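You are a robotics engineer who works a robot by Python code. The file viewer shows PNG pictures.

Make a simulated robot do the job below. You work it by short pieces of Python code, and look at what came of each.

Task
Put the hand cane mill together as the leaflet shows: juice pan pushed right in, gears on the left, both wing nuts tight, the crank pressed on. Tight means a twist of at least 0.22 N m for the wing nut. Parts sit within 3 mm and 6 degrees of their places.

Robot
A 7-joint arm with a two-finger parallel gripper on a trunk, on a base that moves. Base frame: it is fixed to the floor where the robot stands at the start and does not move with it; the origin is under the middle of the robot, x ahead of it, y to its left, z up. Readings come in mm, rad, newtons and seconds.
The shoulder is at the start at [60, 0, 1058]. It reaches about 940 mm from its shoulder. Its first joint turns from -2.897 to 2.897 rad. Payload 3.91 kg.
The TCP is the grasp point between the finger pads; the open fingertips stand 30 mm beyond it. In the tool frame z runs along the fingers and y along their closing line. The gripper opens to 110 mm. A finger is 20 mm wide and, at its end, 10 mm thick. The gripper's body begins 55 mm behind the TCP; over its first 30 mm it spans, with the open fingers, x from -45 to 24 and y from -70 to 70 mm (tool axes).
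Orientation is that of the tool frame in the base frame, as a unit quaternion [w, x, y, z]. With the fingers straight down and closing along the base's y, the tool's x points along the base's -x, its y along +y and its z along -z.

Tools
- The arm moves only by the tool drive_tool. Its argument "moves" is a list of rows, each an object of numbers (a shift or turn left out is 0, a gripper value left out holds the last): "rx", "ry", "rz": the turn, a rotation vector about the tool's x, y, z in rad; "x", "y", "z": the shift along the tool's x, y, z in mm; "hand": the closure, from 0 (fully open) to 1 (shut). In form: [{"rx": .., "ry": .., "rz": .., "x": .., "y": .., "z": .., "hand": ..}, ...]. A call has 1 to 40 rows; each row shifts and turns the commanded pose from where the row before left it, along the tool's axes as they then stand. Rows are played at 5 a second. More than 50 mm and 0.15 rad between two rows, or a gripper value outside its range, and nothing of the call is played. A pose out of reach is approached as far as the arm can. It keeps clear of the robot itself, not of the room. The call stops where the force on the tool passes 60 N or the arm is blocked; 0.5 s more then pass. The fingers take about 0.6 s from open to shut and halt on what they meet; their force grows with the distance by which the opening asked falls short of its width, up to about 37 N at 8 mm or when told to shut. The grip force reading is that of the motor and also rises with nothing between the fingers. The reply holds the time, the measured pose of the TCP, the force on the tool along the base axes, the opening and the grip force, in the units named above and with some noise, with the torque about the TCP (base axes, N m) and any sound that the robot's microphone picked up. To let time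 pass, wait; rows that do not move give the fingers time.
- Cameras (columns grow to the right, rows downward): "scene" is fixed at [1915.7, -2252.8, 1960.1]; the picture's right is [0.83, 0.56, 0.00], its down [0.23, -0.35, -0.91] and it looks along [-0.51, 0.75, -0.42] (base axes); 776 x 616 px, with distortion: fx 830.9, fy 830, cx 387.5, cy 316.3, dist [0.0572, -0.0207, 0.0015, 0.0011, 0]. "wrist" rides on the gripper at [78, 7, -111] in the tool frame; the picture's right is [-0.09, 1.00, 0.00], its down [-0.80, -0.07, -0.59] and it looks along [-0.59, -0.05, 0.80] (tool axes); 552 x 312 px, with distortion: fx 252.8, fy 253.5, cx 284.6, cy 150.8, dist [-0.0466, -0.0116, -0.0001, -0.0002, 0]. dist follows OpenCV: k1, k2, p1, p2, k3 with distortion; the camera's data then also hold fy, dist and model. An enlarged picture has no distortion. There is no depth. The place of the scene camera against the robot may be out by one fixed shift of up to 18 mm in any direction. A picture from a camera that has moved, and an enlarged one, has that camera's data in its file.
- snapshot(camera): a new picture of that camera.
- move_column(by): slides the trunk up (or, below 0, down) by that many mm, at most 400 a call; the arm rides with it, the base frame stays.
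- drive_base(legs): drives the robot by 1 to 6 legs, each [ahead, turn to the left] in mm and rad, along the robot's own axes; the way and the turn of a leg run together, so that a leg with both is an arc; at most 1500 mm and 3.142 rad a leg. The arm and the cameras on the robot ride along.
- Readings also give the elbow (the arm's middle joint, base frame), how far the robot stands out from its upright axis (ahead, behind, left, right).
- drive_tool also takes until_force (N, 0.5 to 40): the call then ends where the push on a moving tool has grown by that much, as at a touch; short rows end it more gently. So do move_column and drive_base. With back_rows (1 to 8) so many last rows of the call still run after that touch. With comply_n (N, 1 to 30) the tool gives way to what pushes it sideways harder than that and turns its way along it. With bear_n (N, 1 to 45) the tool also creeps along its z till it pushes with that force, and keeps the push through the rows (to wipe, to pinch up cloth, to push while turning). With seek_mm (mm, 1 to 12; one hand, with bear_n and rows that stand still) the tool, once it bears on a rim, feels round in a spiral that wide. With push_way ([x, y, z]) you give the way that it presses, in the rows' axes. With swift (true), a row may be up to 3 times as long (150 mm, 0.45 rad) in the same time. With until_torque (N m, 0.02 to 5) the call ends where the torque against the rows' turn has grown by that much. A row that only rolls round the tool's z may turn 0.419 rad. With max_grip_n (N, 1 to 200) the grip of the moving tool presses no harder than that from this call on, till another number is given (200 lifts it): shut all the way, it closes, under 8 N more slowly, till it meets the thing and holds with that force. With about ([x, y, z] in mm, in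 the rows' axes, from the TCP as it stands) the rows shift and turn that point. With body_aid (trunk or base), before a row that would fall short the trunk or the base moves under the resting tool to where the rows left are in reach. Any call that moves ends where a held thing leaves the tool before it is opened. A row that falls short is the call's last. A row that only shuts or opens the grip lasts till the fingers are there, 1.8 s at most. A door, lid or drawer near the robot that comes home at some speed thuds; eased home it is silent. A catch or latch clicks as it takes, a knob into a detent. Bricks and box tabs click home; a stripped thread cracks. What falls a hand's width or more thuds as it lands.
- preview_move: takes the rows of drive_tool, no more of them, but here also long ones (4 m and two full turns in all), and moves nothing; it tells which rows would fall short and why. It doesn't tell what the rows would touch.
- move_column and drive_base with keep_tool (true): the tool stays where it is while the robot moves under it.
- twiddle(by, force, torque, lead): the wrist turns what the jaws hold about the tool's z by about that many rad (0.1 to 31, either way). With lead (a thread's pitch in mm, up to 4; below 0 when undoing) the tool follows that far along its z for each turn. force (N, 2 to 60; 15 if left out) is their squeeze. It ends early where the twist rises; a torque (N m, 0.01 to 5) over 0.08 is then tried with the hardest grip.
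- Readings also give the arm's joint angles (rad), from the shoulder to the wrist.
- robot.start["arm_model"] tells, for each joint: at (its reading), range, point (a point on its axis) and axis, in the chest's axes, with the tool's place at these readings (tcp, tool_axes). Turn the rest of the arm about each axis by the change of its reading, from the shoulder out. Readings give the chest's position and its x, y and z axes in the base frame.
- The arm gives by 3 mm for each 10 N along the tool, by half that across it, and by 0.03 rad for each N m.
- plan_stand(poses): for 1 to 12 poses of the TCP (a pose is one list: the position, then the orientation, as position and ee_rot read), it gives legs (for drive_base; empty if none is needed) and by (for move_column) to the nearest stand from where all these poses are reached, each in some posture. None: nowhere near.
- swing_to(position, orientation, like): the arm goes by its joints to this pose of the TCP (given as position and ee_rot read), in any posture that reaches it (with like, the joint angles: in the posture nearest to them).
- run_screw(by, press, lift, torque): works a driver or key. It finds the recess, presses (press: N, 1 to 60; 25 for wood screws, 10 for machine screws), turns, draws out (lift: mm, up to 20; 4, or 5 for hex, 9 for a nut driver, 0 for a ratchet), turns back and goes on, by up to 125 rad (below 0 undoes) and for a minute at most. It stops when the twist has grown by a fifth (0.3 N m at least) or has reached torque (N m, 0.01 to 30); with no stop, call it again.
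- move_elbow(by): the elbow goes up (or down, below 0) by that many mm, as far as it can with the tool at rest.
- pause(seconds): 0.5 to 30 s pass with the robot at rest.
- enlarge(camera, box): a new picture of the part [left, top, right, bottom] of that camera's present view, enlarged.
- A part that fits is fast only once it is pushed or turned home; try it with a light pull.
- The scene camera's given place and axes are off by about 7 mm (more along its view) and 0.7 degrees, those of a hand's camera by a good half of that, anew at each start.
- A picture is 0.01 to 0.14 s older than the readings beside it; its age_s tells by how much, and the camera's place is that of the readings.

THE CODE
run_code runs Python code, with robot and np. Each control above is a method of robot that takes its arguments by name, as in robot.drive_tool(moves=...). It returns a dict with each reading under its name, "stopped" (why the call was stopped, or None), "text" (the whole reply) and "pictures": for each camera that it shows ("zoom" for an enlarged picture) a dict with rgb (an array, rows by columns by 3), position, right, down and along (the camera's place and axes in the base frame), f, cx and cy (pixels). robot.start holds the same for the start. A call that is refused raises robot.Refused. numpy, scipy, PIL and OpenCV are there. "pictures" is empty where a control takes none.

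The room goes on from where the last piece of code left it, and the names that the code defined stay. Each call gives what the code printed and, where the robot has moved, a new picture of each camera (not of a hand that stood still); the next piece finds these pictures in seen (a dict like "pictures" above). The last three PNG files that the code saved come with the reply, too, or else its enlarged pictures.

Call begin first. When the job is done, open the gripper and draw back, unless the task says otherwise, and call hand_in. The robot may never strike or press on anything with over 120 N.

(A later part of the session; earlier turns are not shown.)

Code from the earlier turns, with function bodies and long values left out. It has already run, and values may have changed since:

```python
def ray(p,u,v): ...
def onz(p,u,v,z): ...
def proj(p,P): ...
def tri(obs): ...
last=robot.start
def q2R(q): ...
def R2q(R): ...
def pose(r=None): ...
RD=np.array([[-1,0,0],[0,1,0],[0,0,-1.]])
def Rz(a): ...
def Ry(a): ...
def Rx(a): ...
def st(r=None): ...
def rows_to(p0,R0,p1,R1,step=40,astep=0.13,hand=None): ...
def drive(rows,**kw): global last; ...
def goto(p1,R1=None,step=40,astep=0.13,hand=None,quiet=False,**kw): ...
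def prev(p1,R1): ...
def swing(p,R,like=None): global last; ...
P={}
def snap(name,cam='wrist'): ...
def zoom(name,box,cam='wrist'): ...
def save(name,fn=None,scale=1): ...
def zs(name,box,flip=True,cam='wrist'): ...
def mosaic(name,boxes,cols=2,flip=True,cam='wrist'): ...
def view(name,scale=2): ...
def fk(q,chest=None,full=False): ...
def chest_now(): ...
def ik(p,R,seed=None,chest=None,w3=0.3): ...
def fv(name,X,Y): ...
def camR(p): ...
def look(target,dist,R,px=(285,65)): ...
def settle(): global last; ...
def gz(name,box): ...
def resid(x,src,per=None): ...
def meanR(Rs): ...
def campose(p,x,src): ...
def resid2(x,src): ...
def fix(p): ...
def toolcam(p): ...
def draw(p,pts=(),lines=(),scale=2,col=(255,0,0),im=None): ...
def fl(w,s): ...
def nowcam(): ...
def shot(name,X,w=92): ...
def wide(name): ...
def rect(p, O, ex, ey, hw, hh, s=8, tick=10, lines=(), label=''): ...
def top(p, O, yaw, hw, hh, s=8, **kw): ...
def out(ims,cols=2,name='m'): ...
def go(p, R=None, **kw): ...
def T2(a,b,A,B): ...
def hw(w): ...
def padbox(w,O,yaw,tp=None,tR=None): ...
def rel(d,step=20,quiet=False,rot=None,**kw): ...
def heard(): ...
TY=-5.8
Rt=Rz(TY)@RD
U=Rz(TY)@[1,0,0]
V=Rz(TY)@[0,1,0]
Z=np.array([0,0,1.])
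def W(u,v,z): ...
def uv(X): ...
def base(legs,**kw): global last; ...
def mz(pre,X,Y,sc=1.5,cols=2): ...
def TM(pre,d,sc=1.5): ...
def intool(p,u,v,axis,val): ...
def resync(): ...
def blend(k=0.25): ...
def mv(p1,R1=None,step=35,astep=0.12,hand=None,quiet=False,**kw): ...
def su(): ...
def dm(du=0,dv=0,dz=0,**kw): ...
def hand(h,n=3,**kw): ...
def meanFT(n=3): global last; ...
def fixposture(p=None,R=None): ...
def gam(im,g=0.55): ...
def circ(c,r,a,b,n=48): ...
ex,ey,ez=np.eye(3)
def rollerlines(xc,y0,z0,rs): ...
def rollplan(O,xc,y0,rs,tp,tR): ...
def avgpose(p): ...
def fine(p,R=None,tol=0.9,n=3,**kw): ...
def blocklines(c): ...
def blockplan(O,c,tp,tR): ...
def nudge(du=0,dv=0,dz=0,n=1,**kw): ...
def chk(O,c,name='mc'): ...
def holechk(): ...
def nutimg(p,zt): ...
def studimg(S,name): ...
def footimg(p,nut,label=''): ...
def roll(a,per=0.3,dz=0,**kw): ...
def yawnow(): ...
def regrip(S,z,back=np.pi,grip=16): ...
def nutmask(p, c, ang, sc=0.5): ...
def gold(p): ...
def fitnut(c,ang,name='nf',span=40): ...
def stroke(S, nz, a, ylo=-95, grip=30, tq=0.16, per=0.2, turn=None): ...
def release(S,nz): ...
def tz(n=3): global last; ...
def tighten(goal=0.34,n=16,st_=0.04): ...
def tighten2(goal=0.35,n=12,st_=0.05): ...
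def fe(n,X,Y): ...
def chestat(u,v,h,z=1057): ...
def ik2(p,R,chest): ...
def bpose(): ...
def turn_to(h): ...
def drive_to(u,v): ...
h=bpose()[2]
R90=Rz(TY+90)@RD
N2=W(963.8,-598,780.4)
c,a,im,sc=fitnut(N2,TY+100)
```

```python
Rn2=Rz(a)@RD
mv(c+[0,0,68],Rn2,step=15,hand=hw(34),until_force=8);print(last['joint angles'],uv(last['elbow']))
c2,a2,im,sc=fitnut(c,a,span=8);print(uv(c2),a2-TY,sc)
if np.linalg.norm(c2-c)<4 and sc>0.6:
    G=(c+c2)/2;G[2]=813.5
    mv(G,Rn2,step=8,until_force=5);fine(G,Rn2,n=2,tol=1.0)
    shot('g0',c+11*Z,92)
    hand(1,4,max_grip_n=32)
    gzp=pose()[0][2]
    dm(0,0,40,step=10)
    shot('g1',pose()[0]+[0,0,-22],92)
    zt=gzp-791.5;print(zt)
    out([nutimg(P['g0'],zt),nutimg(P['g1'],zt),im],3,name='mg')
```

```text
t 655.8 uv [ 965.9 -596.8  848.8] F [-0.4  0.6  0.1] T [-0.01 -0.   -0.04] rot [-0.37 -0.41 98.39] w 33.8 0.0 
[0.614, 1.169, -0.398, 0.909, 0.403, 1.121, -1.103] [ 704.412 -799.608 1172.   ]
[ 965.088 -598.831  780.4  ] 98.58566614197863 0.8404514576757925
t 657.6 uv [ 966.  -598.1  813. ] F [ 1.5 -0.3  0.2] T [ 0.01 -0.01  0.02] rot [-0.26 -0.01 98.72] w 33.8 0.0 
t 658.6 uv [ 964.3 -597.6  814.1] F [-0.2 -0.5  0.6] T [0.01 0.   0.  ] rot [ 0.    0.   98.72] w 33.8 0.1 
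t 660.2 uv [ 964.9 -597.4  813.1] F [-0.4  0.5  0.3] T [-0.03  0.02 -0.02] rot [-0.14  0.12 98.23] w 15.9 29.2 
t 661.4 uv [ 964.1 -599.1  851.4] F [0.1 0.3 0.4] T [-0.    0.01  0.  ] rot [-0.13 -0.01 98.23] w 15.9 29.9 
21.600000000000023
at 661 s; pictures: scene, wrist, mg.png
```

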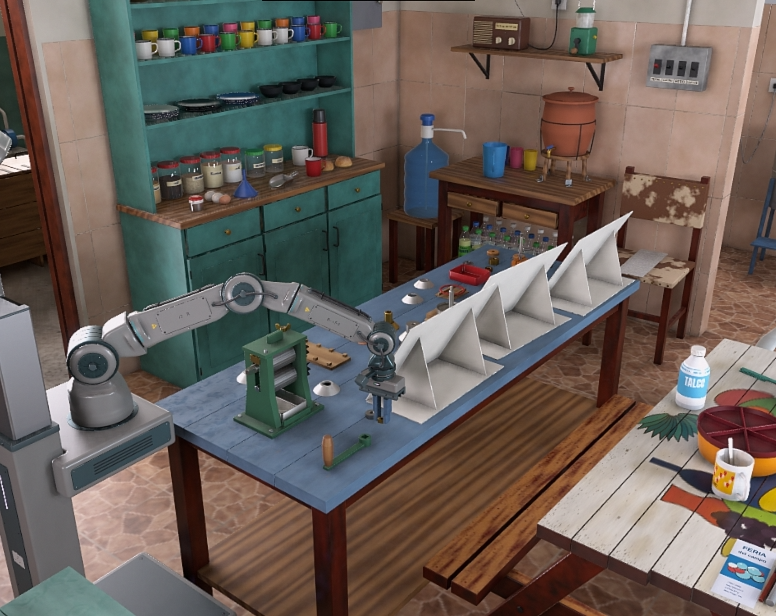

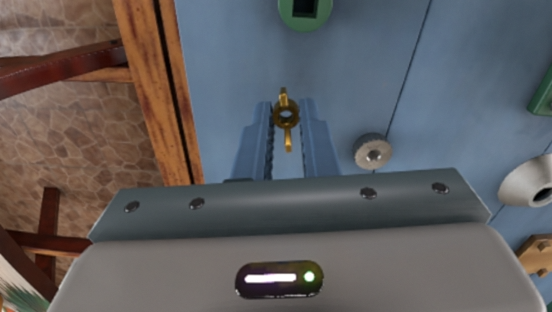

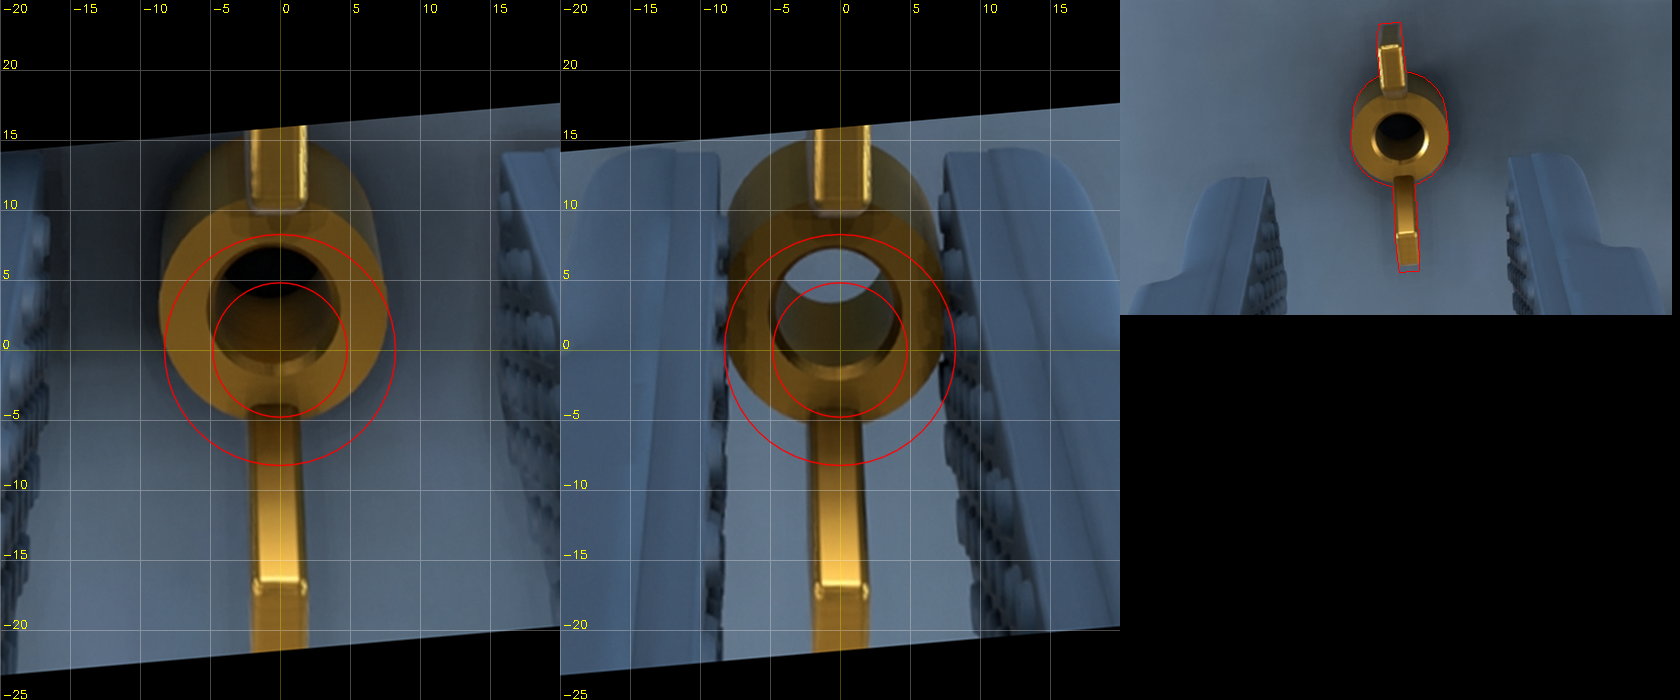

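```python
Y0=58
def yawnow():
    R=pose()[1];x=-(R@ex);return (np.degrees(np.arctan2(x[1],x[0]))-TY-Y0+180)%360-180+Y0
NH=np.array([1.7,0.3,34.4])
mv(W(950,-640,1000),Rn2)
mv(W(880,-720,1110),Rn2)
SR=W(710.3,-754.3,1010.5)
mv(SR+[0,0,100],Rz(TY+Y0)@RD)
print(last['joint angles'])
def studimg(S,name):
    shot(name,S,92);p=P[name];tp,tR=avgpose(p);X=tp+tR@NH-S;print('nut at',uv(X+S))
    return top(p,S,TY,15,15,16,tick=2,lines=[circ([-X@V,X@U],3.3,[1,0],[0,1])])
ims=[]
for y in (Y0-30,Y0+60,Y0+150):
    R=Rz(TY+y)@RD;mv(SR+[0,0,72]-R@[NH[0],NH[1],0],R,step=15);ims.append(studimg(SR,'s0'))
print(last['joint angles'])
out(ims,3,name='mg')
```

```text
t 662.9 uv [ 949.3 -638.3 1001.2] F [ 0.8 -0.  -0.4] T [-0.02 -0.01  0.04] rot [-0.14  0.12 98.23] w 15.9 29.2 
t 664.5 uv [ 881.1 -723.3 1108. ] F [-0.7  0.4 -0.3] T [0.02 0.01 0.01] rot [-0.12 -0.14 98.8 ] w 15.9 28.9 
t 666.8 uv [ 709.8 -752.1 1110.7] F [-0.6  0.1  0. ] T [-0.    0.01  0.01] rot [-0.13  0.23 57.9 ] w 15.9 29.6 
[0.042, 0.119, -0.606, 1.918, 0.077, 1.133, -0.115]
t 668.3 uv [ 713.1 -753.7 1082.7] F [-0.3 -0.   0.8] T [ 0.01 -0.04  0.02] rot [ 0.12 -0.11 27.95] w 15.9 29.2 
nut at [ 711.587 -753.788 1048.664]
t 671.5 uv [ 709.2 -752.2 1081.5] F [ 0.   0.5 -0.8] T [ 0.01  0.02 -0.01] rot [  0.14   0.01 117.97] w 15.9 29.6 
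nut at [ 710.69  -753.366 1047.3  ]
t 674.7 uv [ 708.6 -755.1 1082.9] F [-0.4 -0.2 -0.1] T [-0.02 -0.04  0.01] rot [   0.14    0.32 -152.05] w 15.9 28.9 
nut at [ 711.029 -753.737 1047.902]
[0.311, 0.124, -0.314, 1.981, 0.045, 1.038, -2.704]
at 675 s; pictures: scene, wrist, mg.png
```

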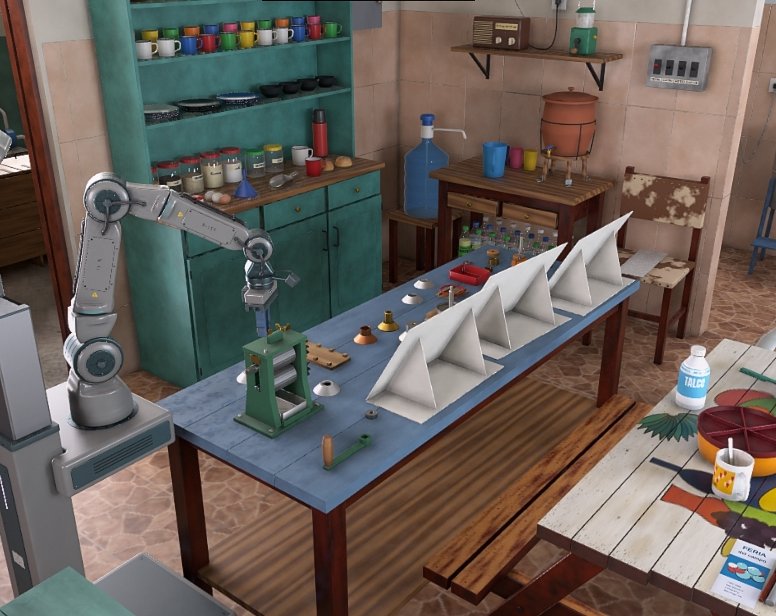

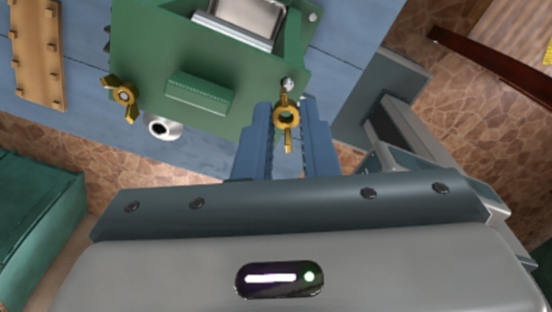

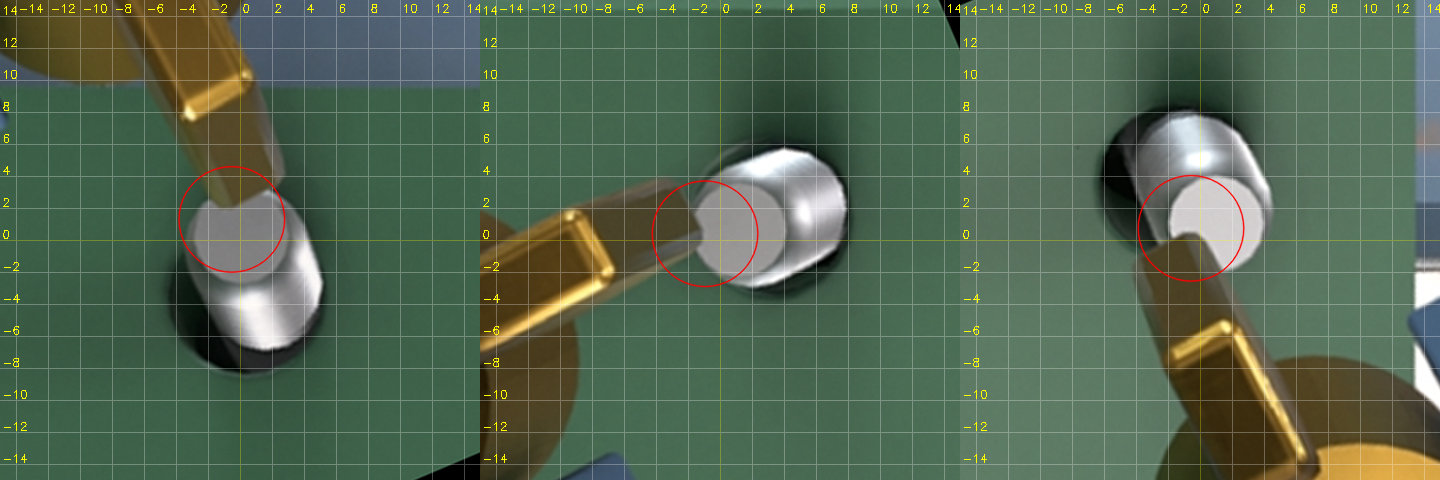

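```python
SR=W(710.9,-755.0,1010.5);Rs=Rz(TY+Y0+150)@RD
T0=SR-Rs@[NH[0],NH[1],0]
mv(T0+[0,0,40],Rs,step=8)
shot('g1',SR,92);print(uv(avgpose(P['g1'])[0]),uv(T0))
out([footimg(P['g1'],NH)],name='mg')
zs('s1',[240,318,290,356],False,'scene')
```

```text
t 676.2 uv [ 710.7 -755.6 1050.7] F [-0.4 -0.9 -0.9] T [0. 0. 0.] rot [  -0.02    0.31 -152.16] w 15.9 29.1 
[ 710.511 -755.037 1050.521] [ 709.258 -755.533 1010.5  ]
s1 (616, 776, 3)
at 676 s; pictures: scene, wrist, mg.png, s1.png
```

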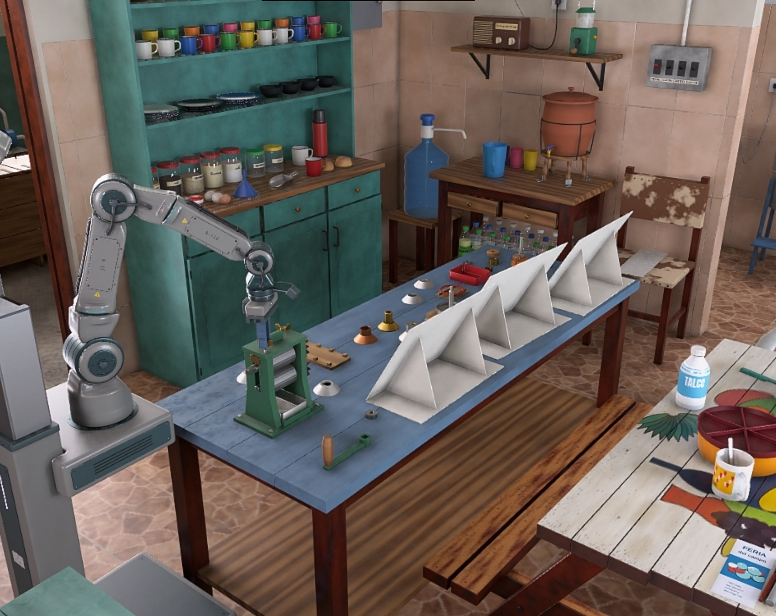

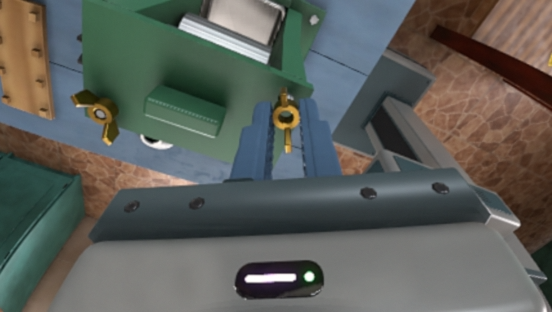

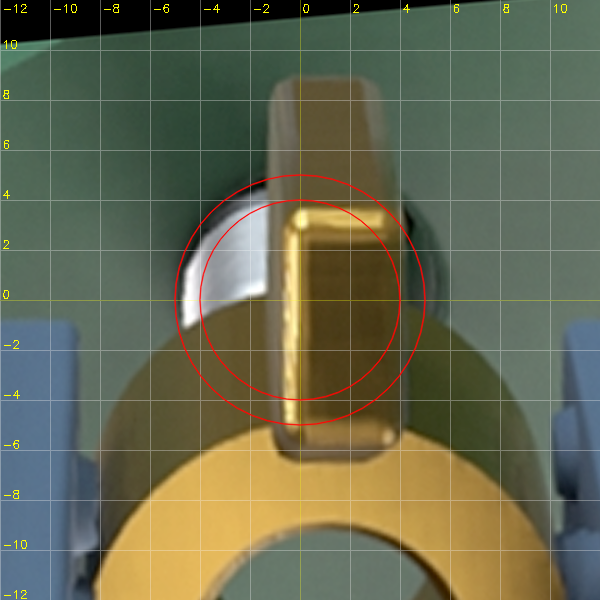

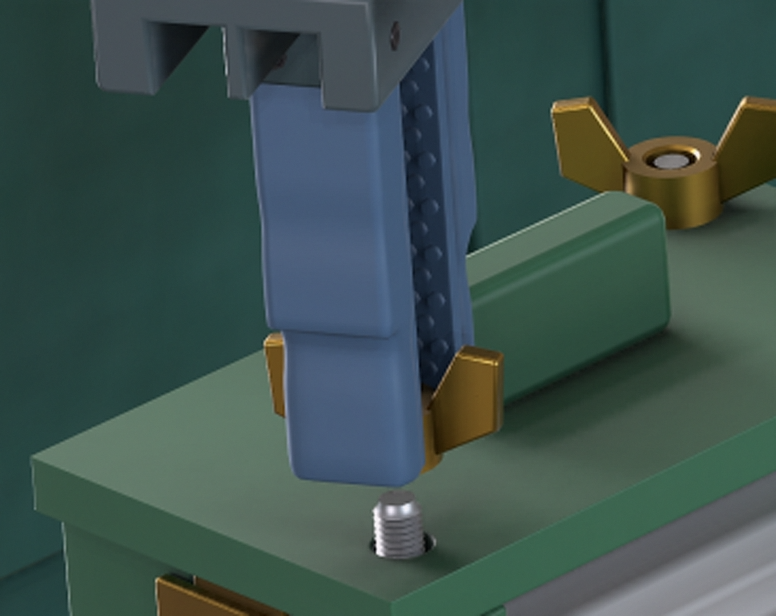

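```python
r=drive([dict(x=0.5,y=0.3,z=0.8)]*2+[dict(z=1)]*10,until_force=3);resync();su()
r=drive([dict(x=0)]*4,bear_n=2.5);resync();su();meanFT(1)
shot('g2',SR,92)
out([footimg(P['g2'],NH)],name='mg')
zs('s1',[240,318,290,356],False,'scene')
```

```text
t 679.0 uv [ 710.5 -756.5 1040.1] F [ 0.7 -0.9  0.5] T [-0.04 -0.    0.03] rot [  -0.02    0.31 -152.05] w 15.9 29.1 stopped in row 12: the force on the tool changed by as much as was ask
t 680.0 uv [ 710.5 -756.5 1040.1] F [-2.1 -0.9  2.9] T [-0.03  0.04  0.01] rot [  -0.17    0.31 -152.05] w 15.9 29.4 
mean F [-2.09 -2.09  2.61] T [-0.055  0.045  0.02 ] at [ 710.5 -756.5 1040.1]
s1 (616, 776, 3)
at 681 s; pictures: scene, wrist, mg.png, s1.png
```

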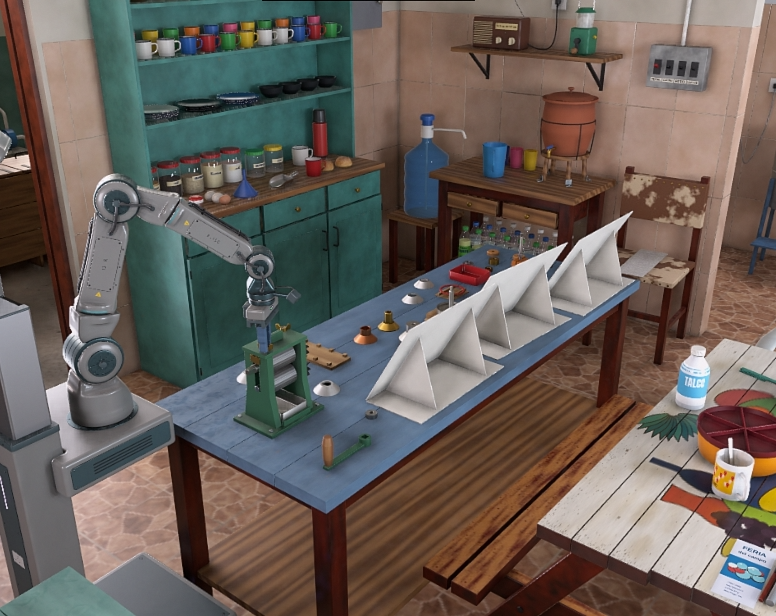

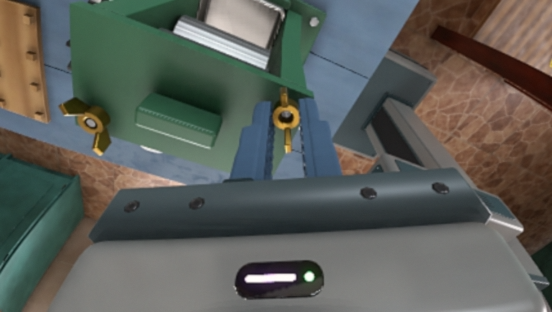

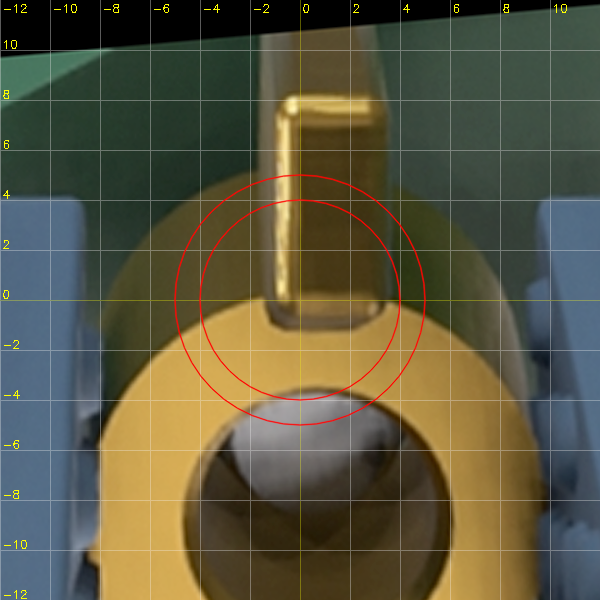

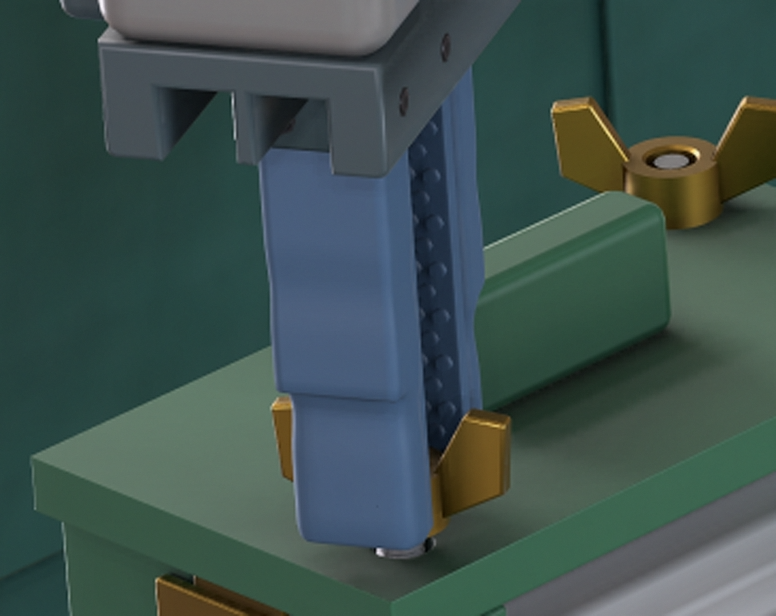

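```python
r=roll(2.6,per=0.2,bear_n=4,until_torque=0.15,about=[1.4,0.3,0]);meanFT(1)
if not r['stopped']:
    r=roll(2.5,per=0.2,bear_n=4,until_torque=0.15,about=[1.4,0.3,0]);meanFT(1)
    r=nudge(0,0,3,n=4,until_force=7);meanFT(2)
shot('g2',pose()[0]+[0,0,-22],110)
out([nutimg(P['g2'],23)],name='mg')
zs('s1',[240,318,290,356],False,'scene')
```

```text
t 683.6 uv [ 711.6 -754.6 1039.8] F [-3.9 -1.9  3.6] T [-0.07  0.11  0.  ] rot [ 0.11  0.25 59.29] w 15.9 29.5 
    q [-0.012, 0.225, -0.7, 2.037, 0.182, 0.942, -0.246]
mean F [-3.65 -1.54  3.21] T [-0.053  0.125  0.02 ] at [ 711.6 -754.6 1039.8]
t 687.1 uv [ 711.8 -756.2 1038.9] F [-3.5  0.2  2.4] T [0.03 0.14 0.03] rot [ -0.13   0.12 -84.12] w 15.9 29.4 
    q [-0.389, 0.372, -1.189, 2.044, 0.415, 0.995, 2.028]
mean F [-3.39  0.12  2.67] T [-0.008  0.08   0.01 ] at [ 711.8 -756.2 1038.9]
t 688.6 uv [ 711.8 -756.2 1038.9] F [-5.4 -1.6 -3. ] T [ 0.03  0.04 -0.01] rot [ -0.26   0.11 -84.12] w 15.8 29.3 
mean F [-5.06 -1.76 -2.33] T [-0.02   0.053 -0.03 ] at [ 711.9 -756.2 1038.9]
s1 (616, 776, 3)
at 690 s; pictures: scene, wrist, mg.png, s1.png
```

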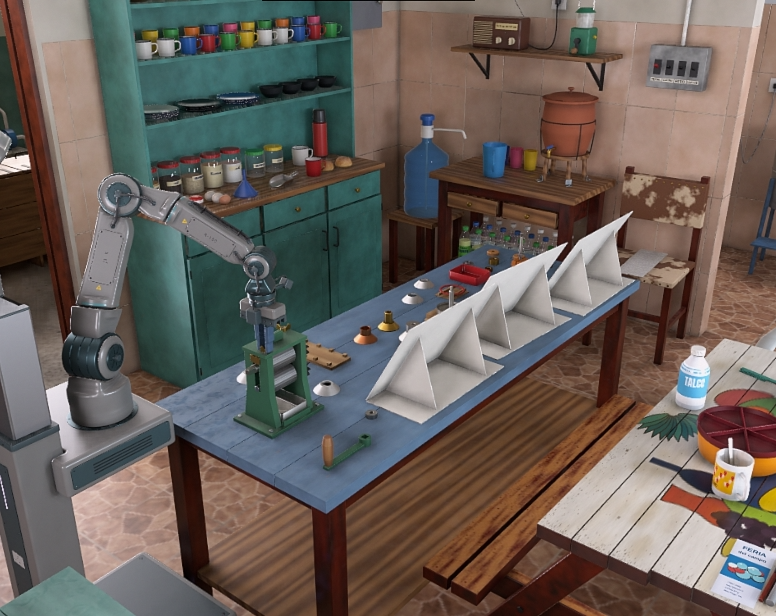

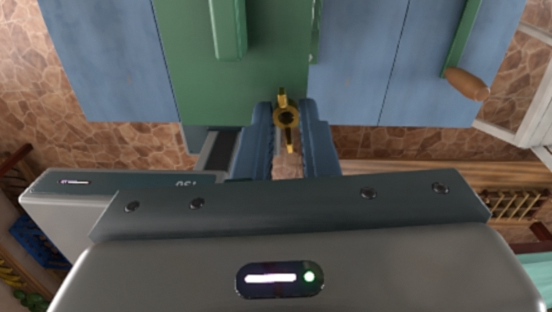

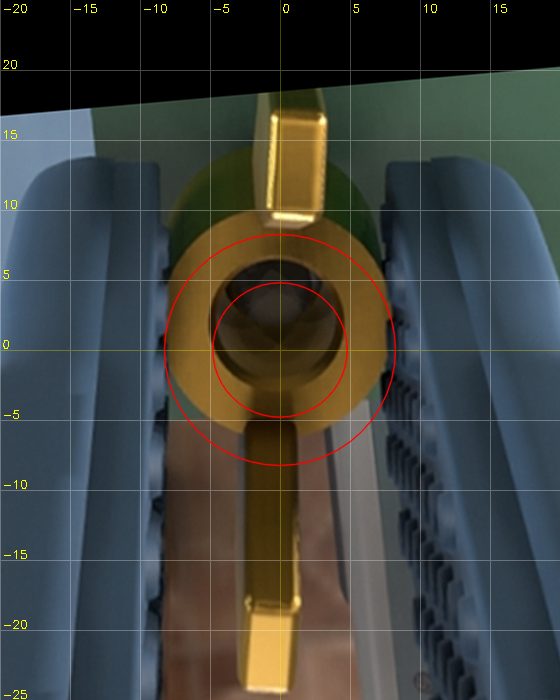

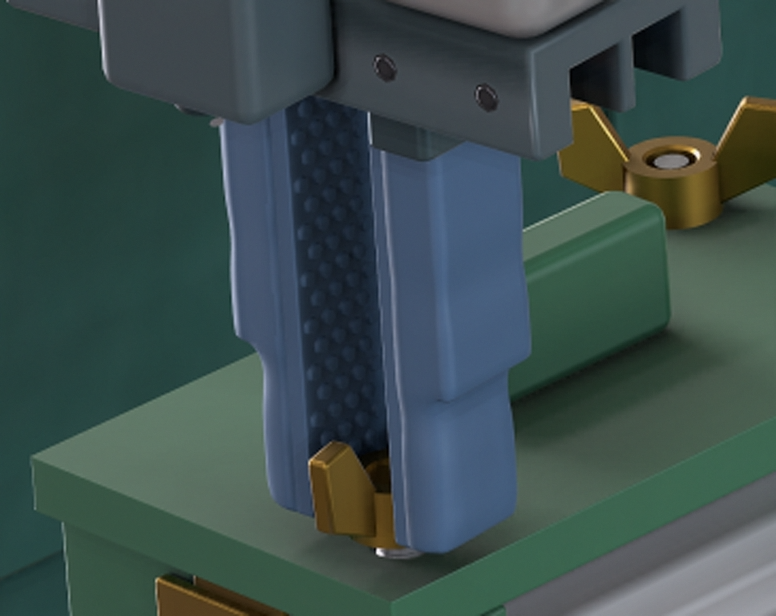

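```python
def stroke(S,nz,a,grip=37,tq=0.16,per=0.2,turn=None):
    y=yawnow();ya=a+180*np.round((Y0+75-a)/180)
    if ya>Y0+135: ya-=180
    back=np.radians(ya-y);n=max(1,int(np.ceil(abs(back)/0.4)))
    T=np.array([S[0],S[1],nz+33.7]);p,R=pose()
    if np.linalg.norm(T-p)>2: drive(rows_to(p,R,T,Rz(TY+y)@RD))
    drive([dict(rz=-back/n)]*n);resync()
    fine(T,Rz(TY+ya)@RD,tol=1.0,n=2)
    drive([dict(hand=1),dict(x=0)],max_grip_n=grip);su()
    r=roll(turn if turn is not None else min(np.radians(ya-(Y0-95)),3.5),per=per,bear_n=2,until_torque=tq)
    return r,ya
nudge(0,0,-1.2)
SR=W(711.0,-755.0,1010.5);nz=1004.6
c,a,im=release(SR,nz);ims=[im]
for i in range(5):
    r,ya=stroke(SR,nz,a,per=0.2 if i<4 else 0.14)
    if r['stopped']: break
    nz=max(1000.7,nz-0.63)
    y=yawnow();c,a,im=release(SR,nz);ims.append(im)
    if a-y>12: break
out(ims,3,name='mg')
zs('s1',[240,318,290,356],False,'scene')
```

```text
t 690.0 uv [ 711.8 -756.2 1038.9] F [-3.9  0.8  1.7] T [-0.02  0.03  0.  ] rot [ -0.26   0.11 -84.12] w 15.8 29.7 
  nut [ 712.5 -759.4 1004.6] -78.7 hand -84.1 0.89
t 694.3 uv [ 711.  -755.1 1037.9] F [0.4 1.  0.2] T [-0.02 -0.02  0.  ] rot [ -0.01   0.13 101.23] w 49.8 0.0 
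t 695.0 uv [ 711.  -755.  1037.9] F [-0.4  0.8 -0.8] T [0.04 0.01 0.03] rot [ -0.14   0.25 101.07] w 15.8 36.8 
t 698.0 uv [ 710.2 -755.1 1038.2] F [-0.9  0.2  0.1] T [ 0.01 -0.02  0.02] rot [ -0.12  -0.01 -37.16] w 15.8 37.1 
    q [-0.168, 0.26, -0.881, 2.046, 0.246, 0.946, 1.381]
  nut [ 711.6 -755.5 1004. ] -39.0 hand -37.2 0.79
t 702.6 uv [ 710.  -754.  1037.4] F [-0.4 -0.   0. ] T [ 0.   -0.02 -0.01] rot [ -0.02   0.45 140.98] w 50.0 0.0 
t 703.3 uv [ 710.  -753.9 1037.3] F [ 0.4 -0.6  1.5] T [-0.    0.01 -0.01] rot [  0.13   0.31 140.98] w 15.8 36.3 
t 707.0 uv [ 711.7 -755.4 1038.1] F [ 3.9 -3.5  2.5] T [-0.16 -0.13  0.06] rot [  0.01  -0.23 -37.38] w 15.8 37.2 
    q [-0.087, 0.237, -0.784, 2.049, 0.204, 0.932, 1.422]
  nut [ 711.3 -754.9 1003.3] -37.3 hand -37.4 0.77
t 711.5 uv [ 711.4 -754.3 1037.7] F [-1.   0.4  0.6] T [-0.03  0.01 -0.02] rot [  0.29   0.17 142.62] w 49.9 0.1 
t 712.5 uv [ 709.5 -755.1 1036.5] F [-1.6 -2.7  1.2] T [-0.06  0.05  0.01] rot [  0.01  -0.15 142.84] w 15.6 36.9 
t 716.3 uv [ 710.6 -756.1 1036.3] F [ 0.7 -6.1  0.9] T [-0.11 -0.07  0.04] rot [  0.01  -0.12 -37.63] w 15.6 37.0 
    q [-0.019, 0.227, -0.703, 2.046, 0.18, 0.93, 1.445]
  nut [ 710.4 -754.9 1002.7] -37.3 hand -37.6 0.76
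t 720.4 uv [ 711.6 -754.2 1034.1] F [ 0.4 -0.5  0.5] T [0.04 0.01 0.  ] rot [  0.15   0.01 142.26] w 49.9 0.0 
t 721.1 uv [ 712.1 -755.3 1034.5] F [-2.2 -3.1  0.6] T [-0.03 -0.01  0.  ] rot [  0.14   0.16 142.26] w 15.6 36.9 
t 724.7 uv [ 713.1 -754.8 1033.3] F [ 1.7 -5.5  2.8] T [-0.04 -0.07  0.05] rot [ -0.13   0.23 -37.02] w 15.6 37.4 
    q [0.019, 0.227, -0.663, 2.049, 0.176, 0.923, 1.442]
  nut [ 711.4 -754.4 1002.1] -36.7 hand -37.0 0.76
t 730.0 uv [ 711.6 -754.6 1034.9] F [ 0.3 -0.4  0.9] T [ 0.02  0.01 -0.04] rot [ -0.29  -0.17 142.98] w 49.7 0.1 
t 730.8 uv [ 711.  -754.5 1036.2] F [-1.6 -2.3 -0.3] T [-0.08  0.1  -0.01] rot [ -0.03   0.6  142.98] w 15.8 36.8 
t 735.9 uv [ 711.1 -755.9 1035.5] F [-2.3 -1.8 -0.4] T [0.07 0.07 0.02] rot [ -0.46  -0.14 -37.12] w 15.8 37.6 
    q [0.042, 0.223, -0.632, 2.042, 0.157, 0.932, 1.463]
  nut [ 710.8 -754.1 1001.4] -35.9 hand -37.1 0.75
s1 (616, 776, 3)
at 737 s; pictures: scene, wrist, mg.png, s1.png
```

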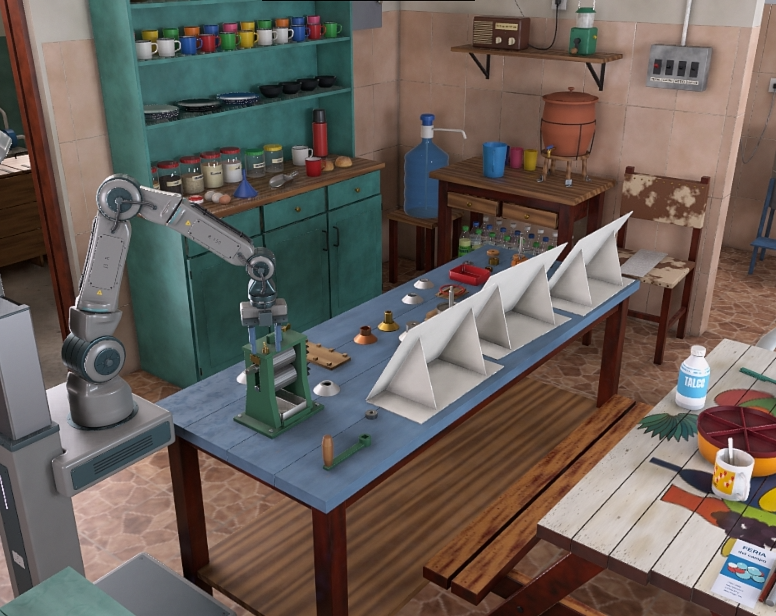

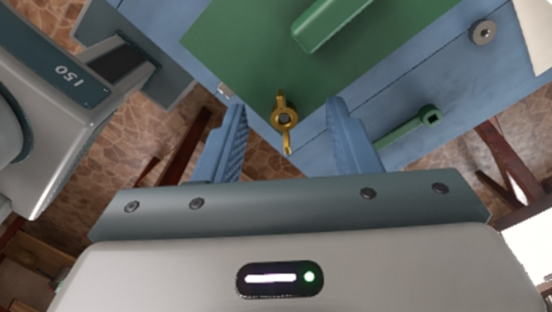

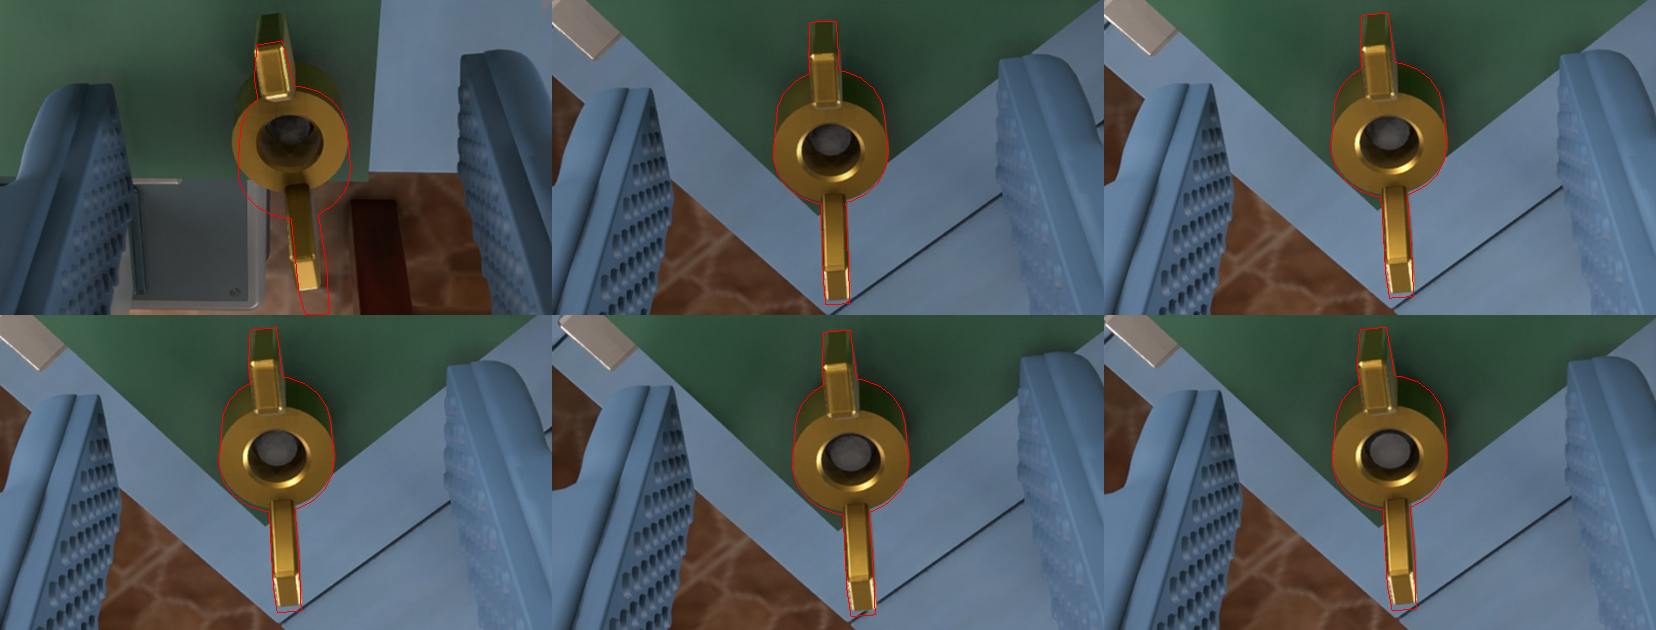

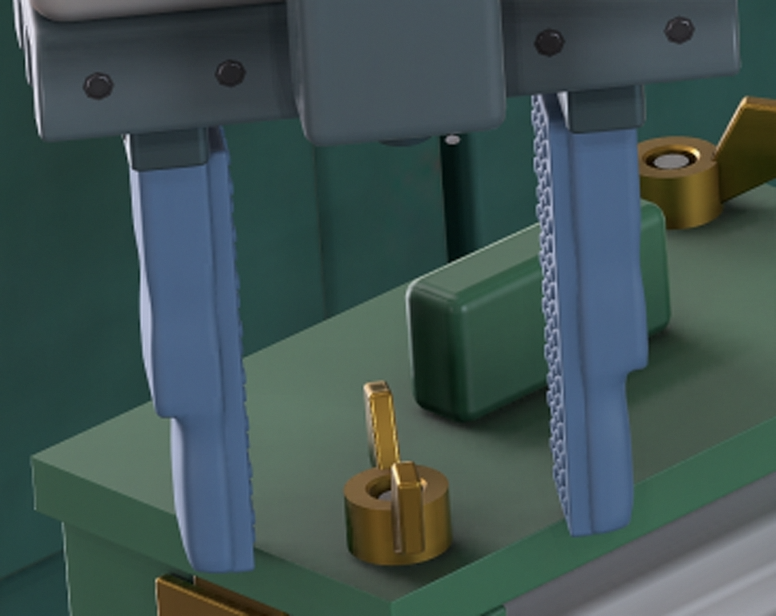

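```python
ims=[]
for i in range(4):
    r,ya=stroke(SR,nz,a,per=0.12,tq=0.17)
    if r['stopped']: break
    nz=max(1000.7,nz-0.63)
    y=yawnow();c,a,im=release(SR,nz);ims.append(im)
    if a-y>12: break
shot('g2',pose()[0]+[0,0,-22],110)
out([nutimg(P['g2'],23)],name='mg')
zs('s1',[240,318,290,356],False,'scene')
```

```text
t 739.6 uv [ 712.5 -754.1 1034.9] F [ 0.  -0.2 -1.1] T [-0.01  0.01 -0.02] rot [  0.14   0.16 144.11] w 50.0 0.1 
t 740.4 uv [ 710.3 -756.8 1035.2] F [-2.8 -3.7 -0.3] T [-0.07  0.01  0.  ] rot [  0.15   0.01 143.86] w 15.8 36.8 
t 746.2 uv [ 711.3 -754.9 1034.5] F [-2.8 -3.5 -0.3] T [-0.13  0.17  0.02] rot [ -0.12   0.11 -37.02] w 15.8 37.3 
    q [0.075, 0.216, -0.597, 2.047, 0.154, 0.923, 1.463]
  nut [ 711.2 -754.5 1000.8] -35.0 hand -37.0 0.75
t 750.3 uv [ 712.7 -755.6 1034.3] F [-0.1 -0.4  0.1] T [ 0.06 -0.    0.02] rot [  0.31  -0.14 144.69] w 49.6 0.0 
t 751.1 uv [ 711.4 -754.8 1033.6] F [ 0.2 -2.4  0. ] T [-0.04 -0.01  0.01] rot [ -0.33   0.44 144.94] w 15.9 37.3 
t 757.7 uv [ 712.2 -755.6 1034.4] F [ 0.9 -0.4 -0.2] T [-0.04 -0.01 -0.15] rot [ -0.1   -0.35 -14.93] w 14.6 37.3 stopped in row 25: the torque grew by the amount asked; the commanded 
    q [0.143, 0.204, -0.515, 2.053, 0.12, 0.913, 1.11]
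s1 (616, 776, 3)
at 758 s; pictures: scene, wrist, mg.png, s1.png
```

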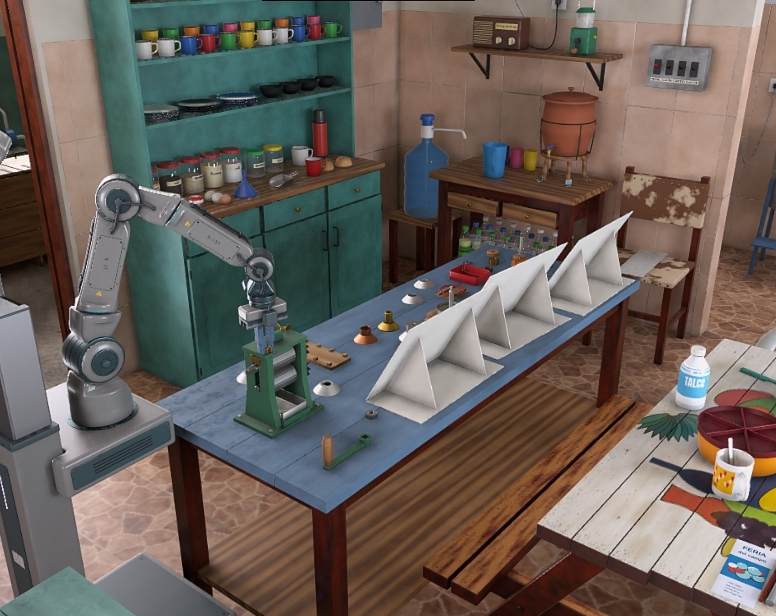

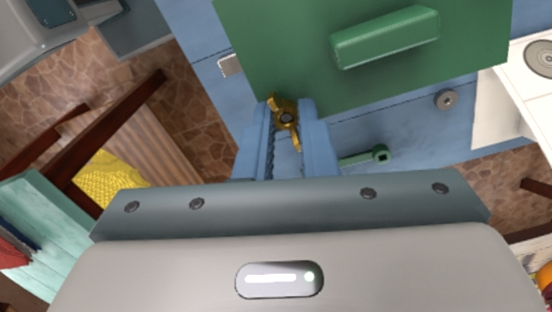

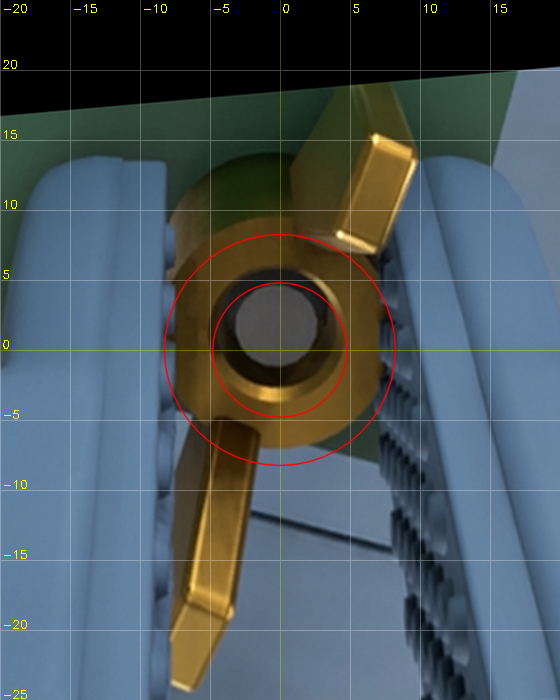

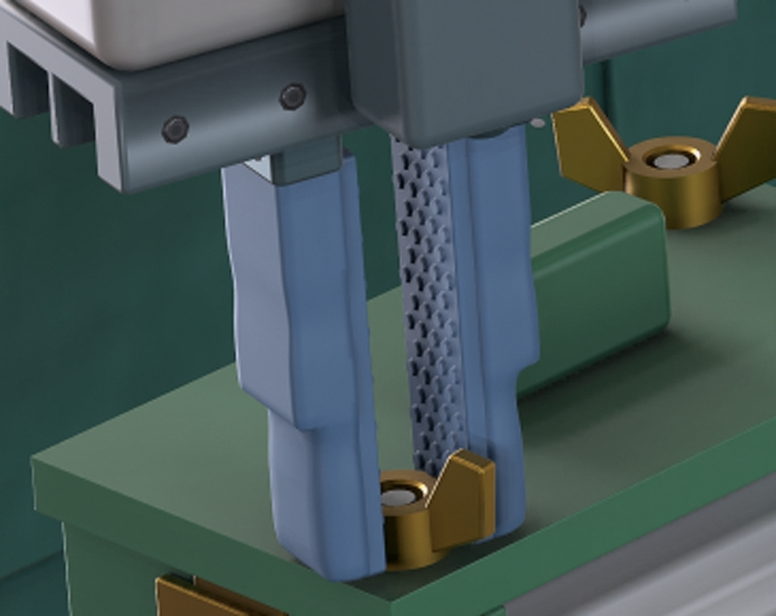

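```python
Ts=tighten2(goal=0.35,n=26,st_=0.05)
shot('g2',pose()[0]+[0,0,-22],110)
out([nutimg(P['g2'],23)],name='mg')
```

```text
0 yaw -17.2 Tz 0.25 w 14.6 37.0 F [-0.2, -0.2, 0.4] []
1 yaw -20.0 Tz 0.18 w 14.6 36.8 F [-1.4, -1.1, -0.1] []
2 yaw -22.7 Tz 0.2 w 14.6 36.8 F [-1.9, -1.6, 0.4] []
3 yaw -26.0 Tz 0.21 w 14.6 36.7 F [-2.4, -1.5, 1.0] []
4 yaw -29.0 Tz 0.21 w 14.6 37.5 F [0.0, -2.7, 0.4] []
5 yaw -31.4 Tz 0.18 w 14.7 37.0 F [-0.1, -1.0, 0.3] []
6 yaw -34.3 Tz 0.29 w 14.7 36.7 F [0.3, -0.2, 0.0] []
7 yaw -37.1 Tz 0.3 w 14.7 37.4 F [1.0, -2.2, 0.7] []
8 yaw -39.7 Tz 0.24 w 14.7 37.0 F [2.0, -2.9, -0.2] []
9 yaw -43.0 Tz 0.25 w 14.7 37.6 F [0.6, -0.9, -0.7] []
10 yaw -45.6 Tz 0.27 w 14.7 36.9 F [0.8, -0.8, 0.4] []
11 yaw -48.6 Tz 0.28 w 14.7 37.0 F [-0.9, -0.1, 0.5] []
12 yaw -51.2 Tz 0.31 w 14.7 37.0 F [-0.1, -1.1, -0.5] []
13 yaw -54.6 Tz 0.1 w 14.7 36.9 F [-2.2, 2.0, -3.0] []
14 yaw -57.1 Tz 0.32 w 15.1 37.1 F [-1.3, 2.0, -0.8] []
15 yaw -59.7 Tz 0.35 w 15.1 37.5 F [-0.7, 1.5, -0.2] []
16 yaw -62.6 Tz 0.34 w 15.1 36.7 F [-3.6, 0.5, -0.1] []
17 yaw -65.5 Tz 0.35 w 15.1 37.3 F [-3.3, -0.4, -2.1] []
18 yaw -68.4 Tz 0.29 w 15.1 36.9 F [-2.3, 0.9, -2.5] []
19 yaw -71.3 Tz 0.33 w 15.1 37.1 F [-1.6, 1.2, 0.9] []
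20 yaw -74.1 Tz 0.35 w 15.2 36.7 F [-2.8, 0.6, 0.5] []
21 yaw -76.9 Tz 0.36 w 15.2 36.7 F [-4.5, 0.5, 0.0] []
22 yaw -79.4 Tz 0.39 w 15.1 36.8 F [-2.5, 1.9, -0.9] []
at 769 s; pictures: scene, wrist, mg.png
```

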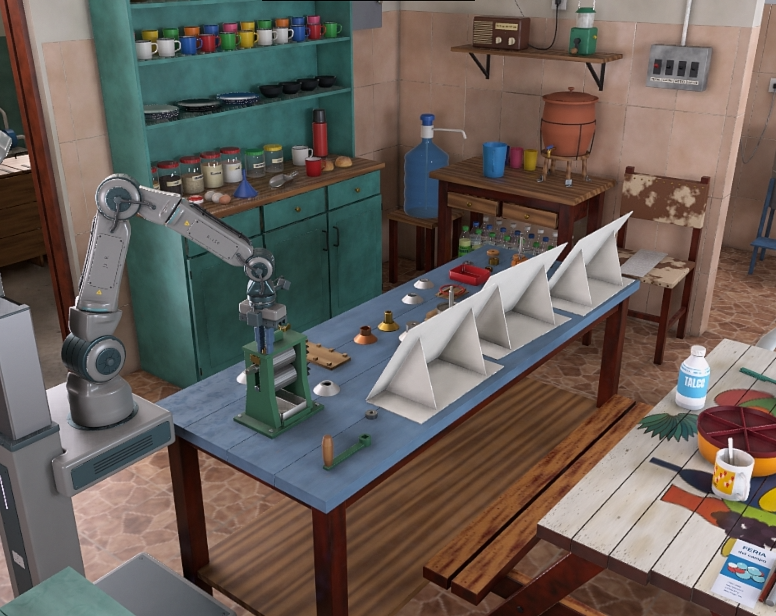

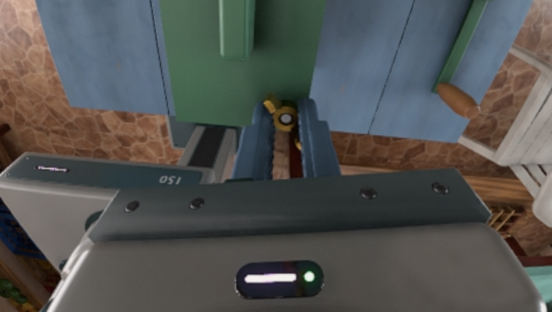

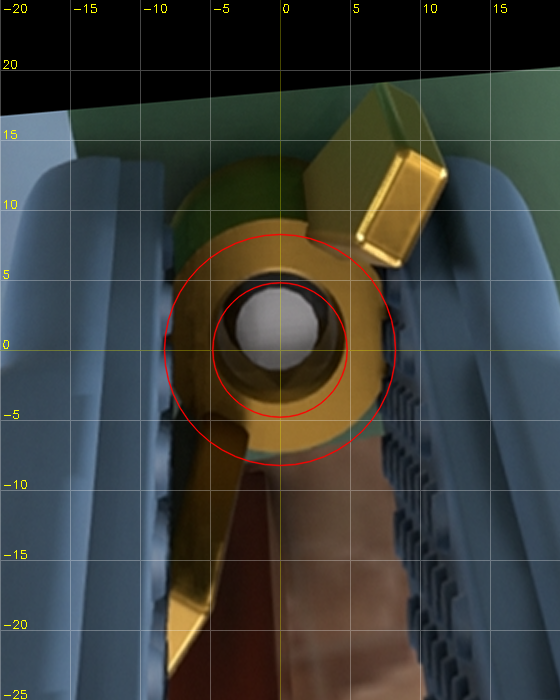

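```python
drive([dict(hand=hw(46)),dict(x=0)]);resync();su()
dm(0,0,80)
mv(W(720,-800,1120),R90,hand=hw(70));print(last['joint angles'])
SQ=W(682,-797,953)
R=Rz(TY+90)@Ry(5)@RD;mv(look(SQ+W(0,8,0),290,R),R);shot('q0',SQ+W(0,8,0),92)
R=Rz(TY+90)@Ry(-32)@RD;pp=look(SQ,250,R);print(uv(pp),ik(pp,R,seed=last['joint angles']))
mv(pp,R);shot('q1',SQ,92);print(last['joint angles'])
out([top(P['q0'],W(682,-790,959.5),TY,30,22,12,tick=5),rect(P['q1'],SQ,U,Z,22,22,12,tick=5),P['q0']['rgb'],P['q1']['rgb']],name='mg')
```

```text
t 770.6 uv [ 711.2 -755.4 1034.4] F [-0.3  0.4  0.5] T [ 0.   -0.02  0.  ] rot [  0.5   -0.1  -80.55] w 46.2 0.0 
t 771.6 uv [ 712.2 -754.3 1113.8] F [-0.6  0.7  0.5] T [-0.01 -0.02 -0.01] rot [  0.5   -0.1  -80.55] w 46.2 0.1 
t 776.9 uv [ 720.  -801.4 1118.4] F [ 0.2  0.6 -0.2] T [-0.    0.02  0.  ] rot [-0.27  0.37 90.12] w 70.5 0.1 
[0.131, 0.012, -0.567, 1.995, 0.003, 1.143, -0.7]
t 777.7 uv [ 680.2 -785.9 1118.2] F [-0.3 -0.5  0.5] T [ 0.02 -0.03 -0.05] rot [-4.03  4.13 89.97] w 70.5 0.0 
[ 682.704 -862.281 1061.827] (array([ 1.044, -0.248, -0.   ,  2.531,  0.775,  0.713, -1.605]), np.float64(6.426322646861572e-14))
t 779.5 uv [ 683.3 -862.9 1062.6] F [ 1.  -0.2  0. ] T [0.03 0.02 0.02] rot [ 24.83 -25.13  87.2 ] w 70.5 0.1 
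[0.019, -0.415, -0.824, 2.525, 0.209, 0.534, -1.012]
at 780 s; pictures: scene, wrist, mg.png
```

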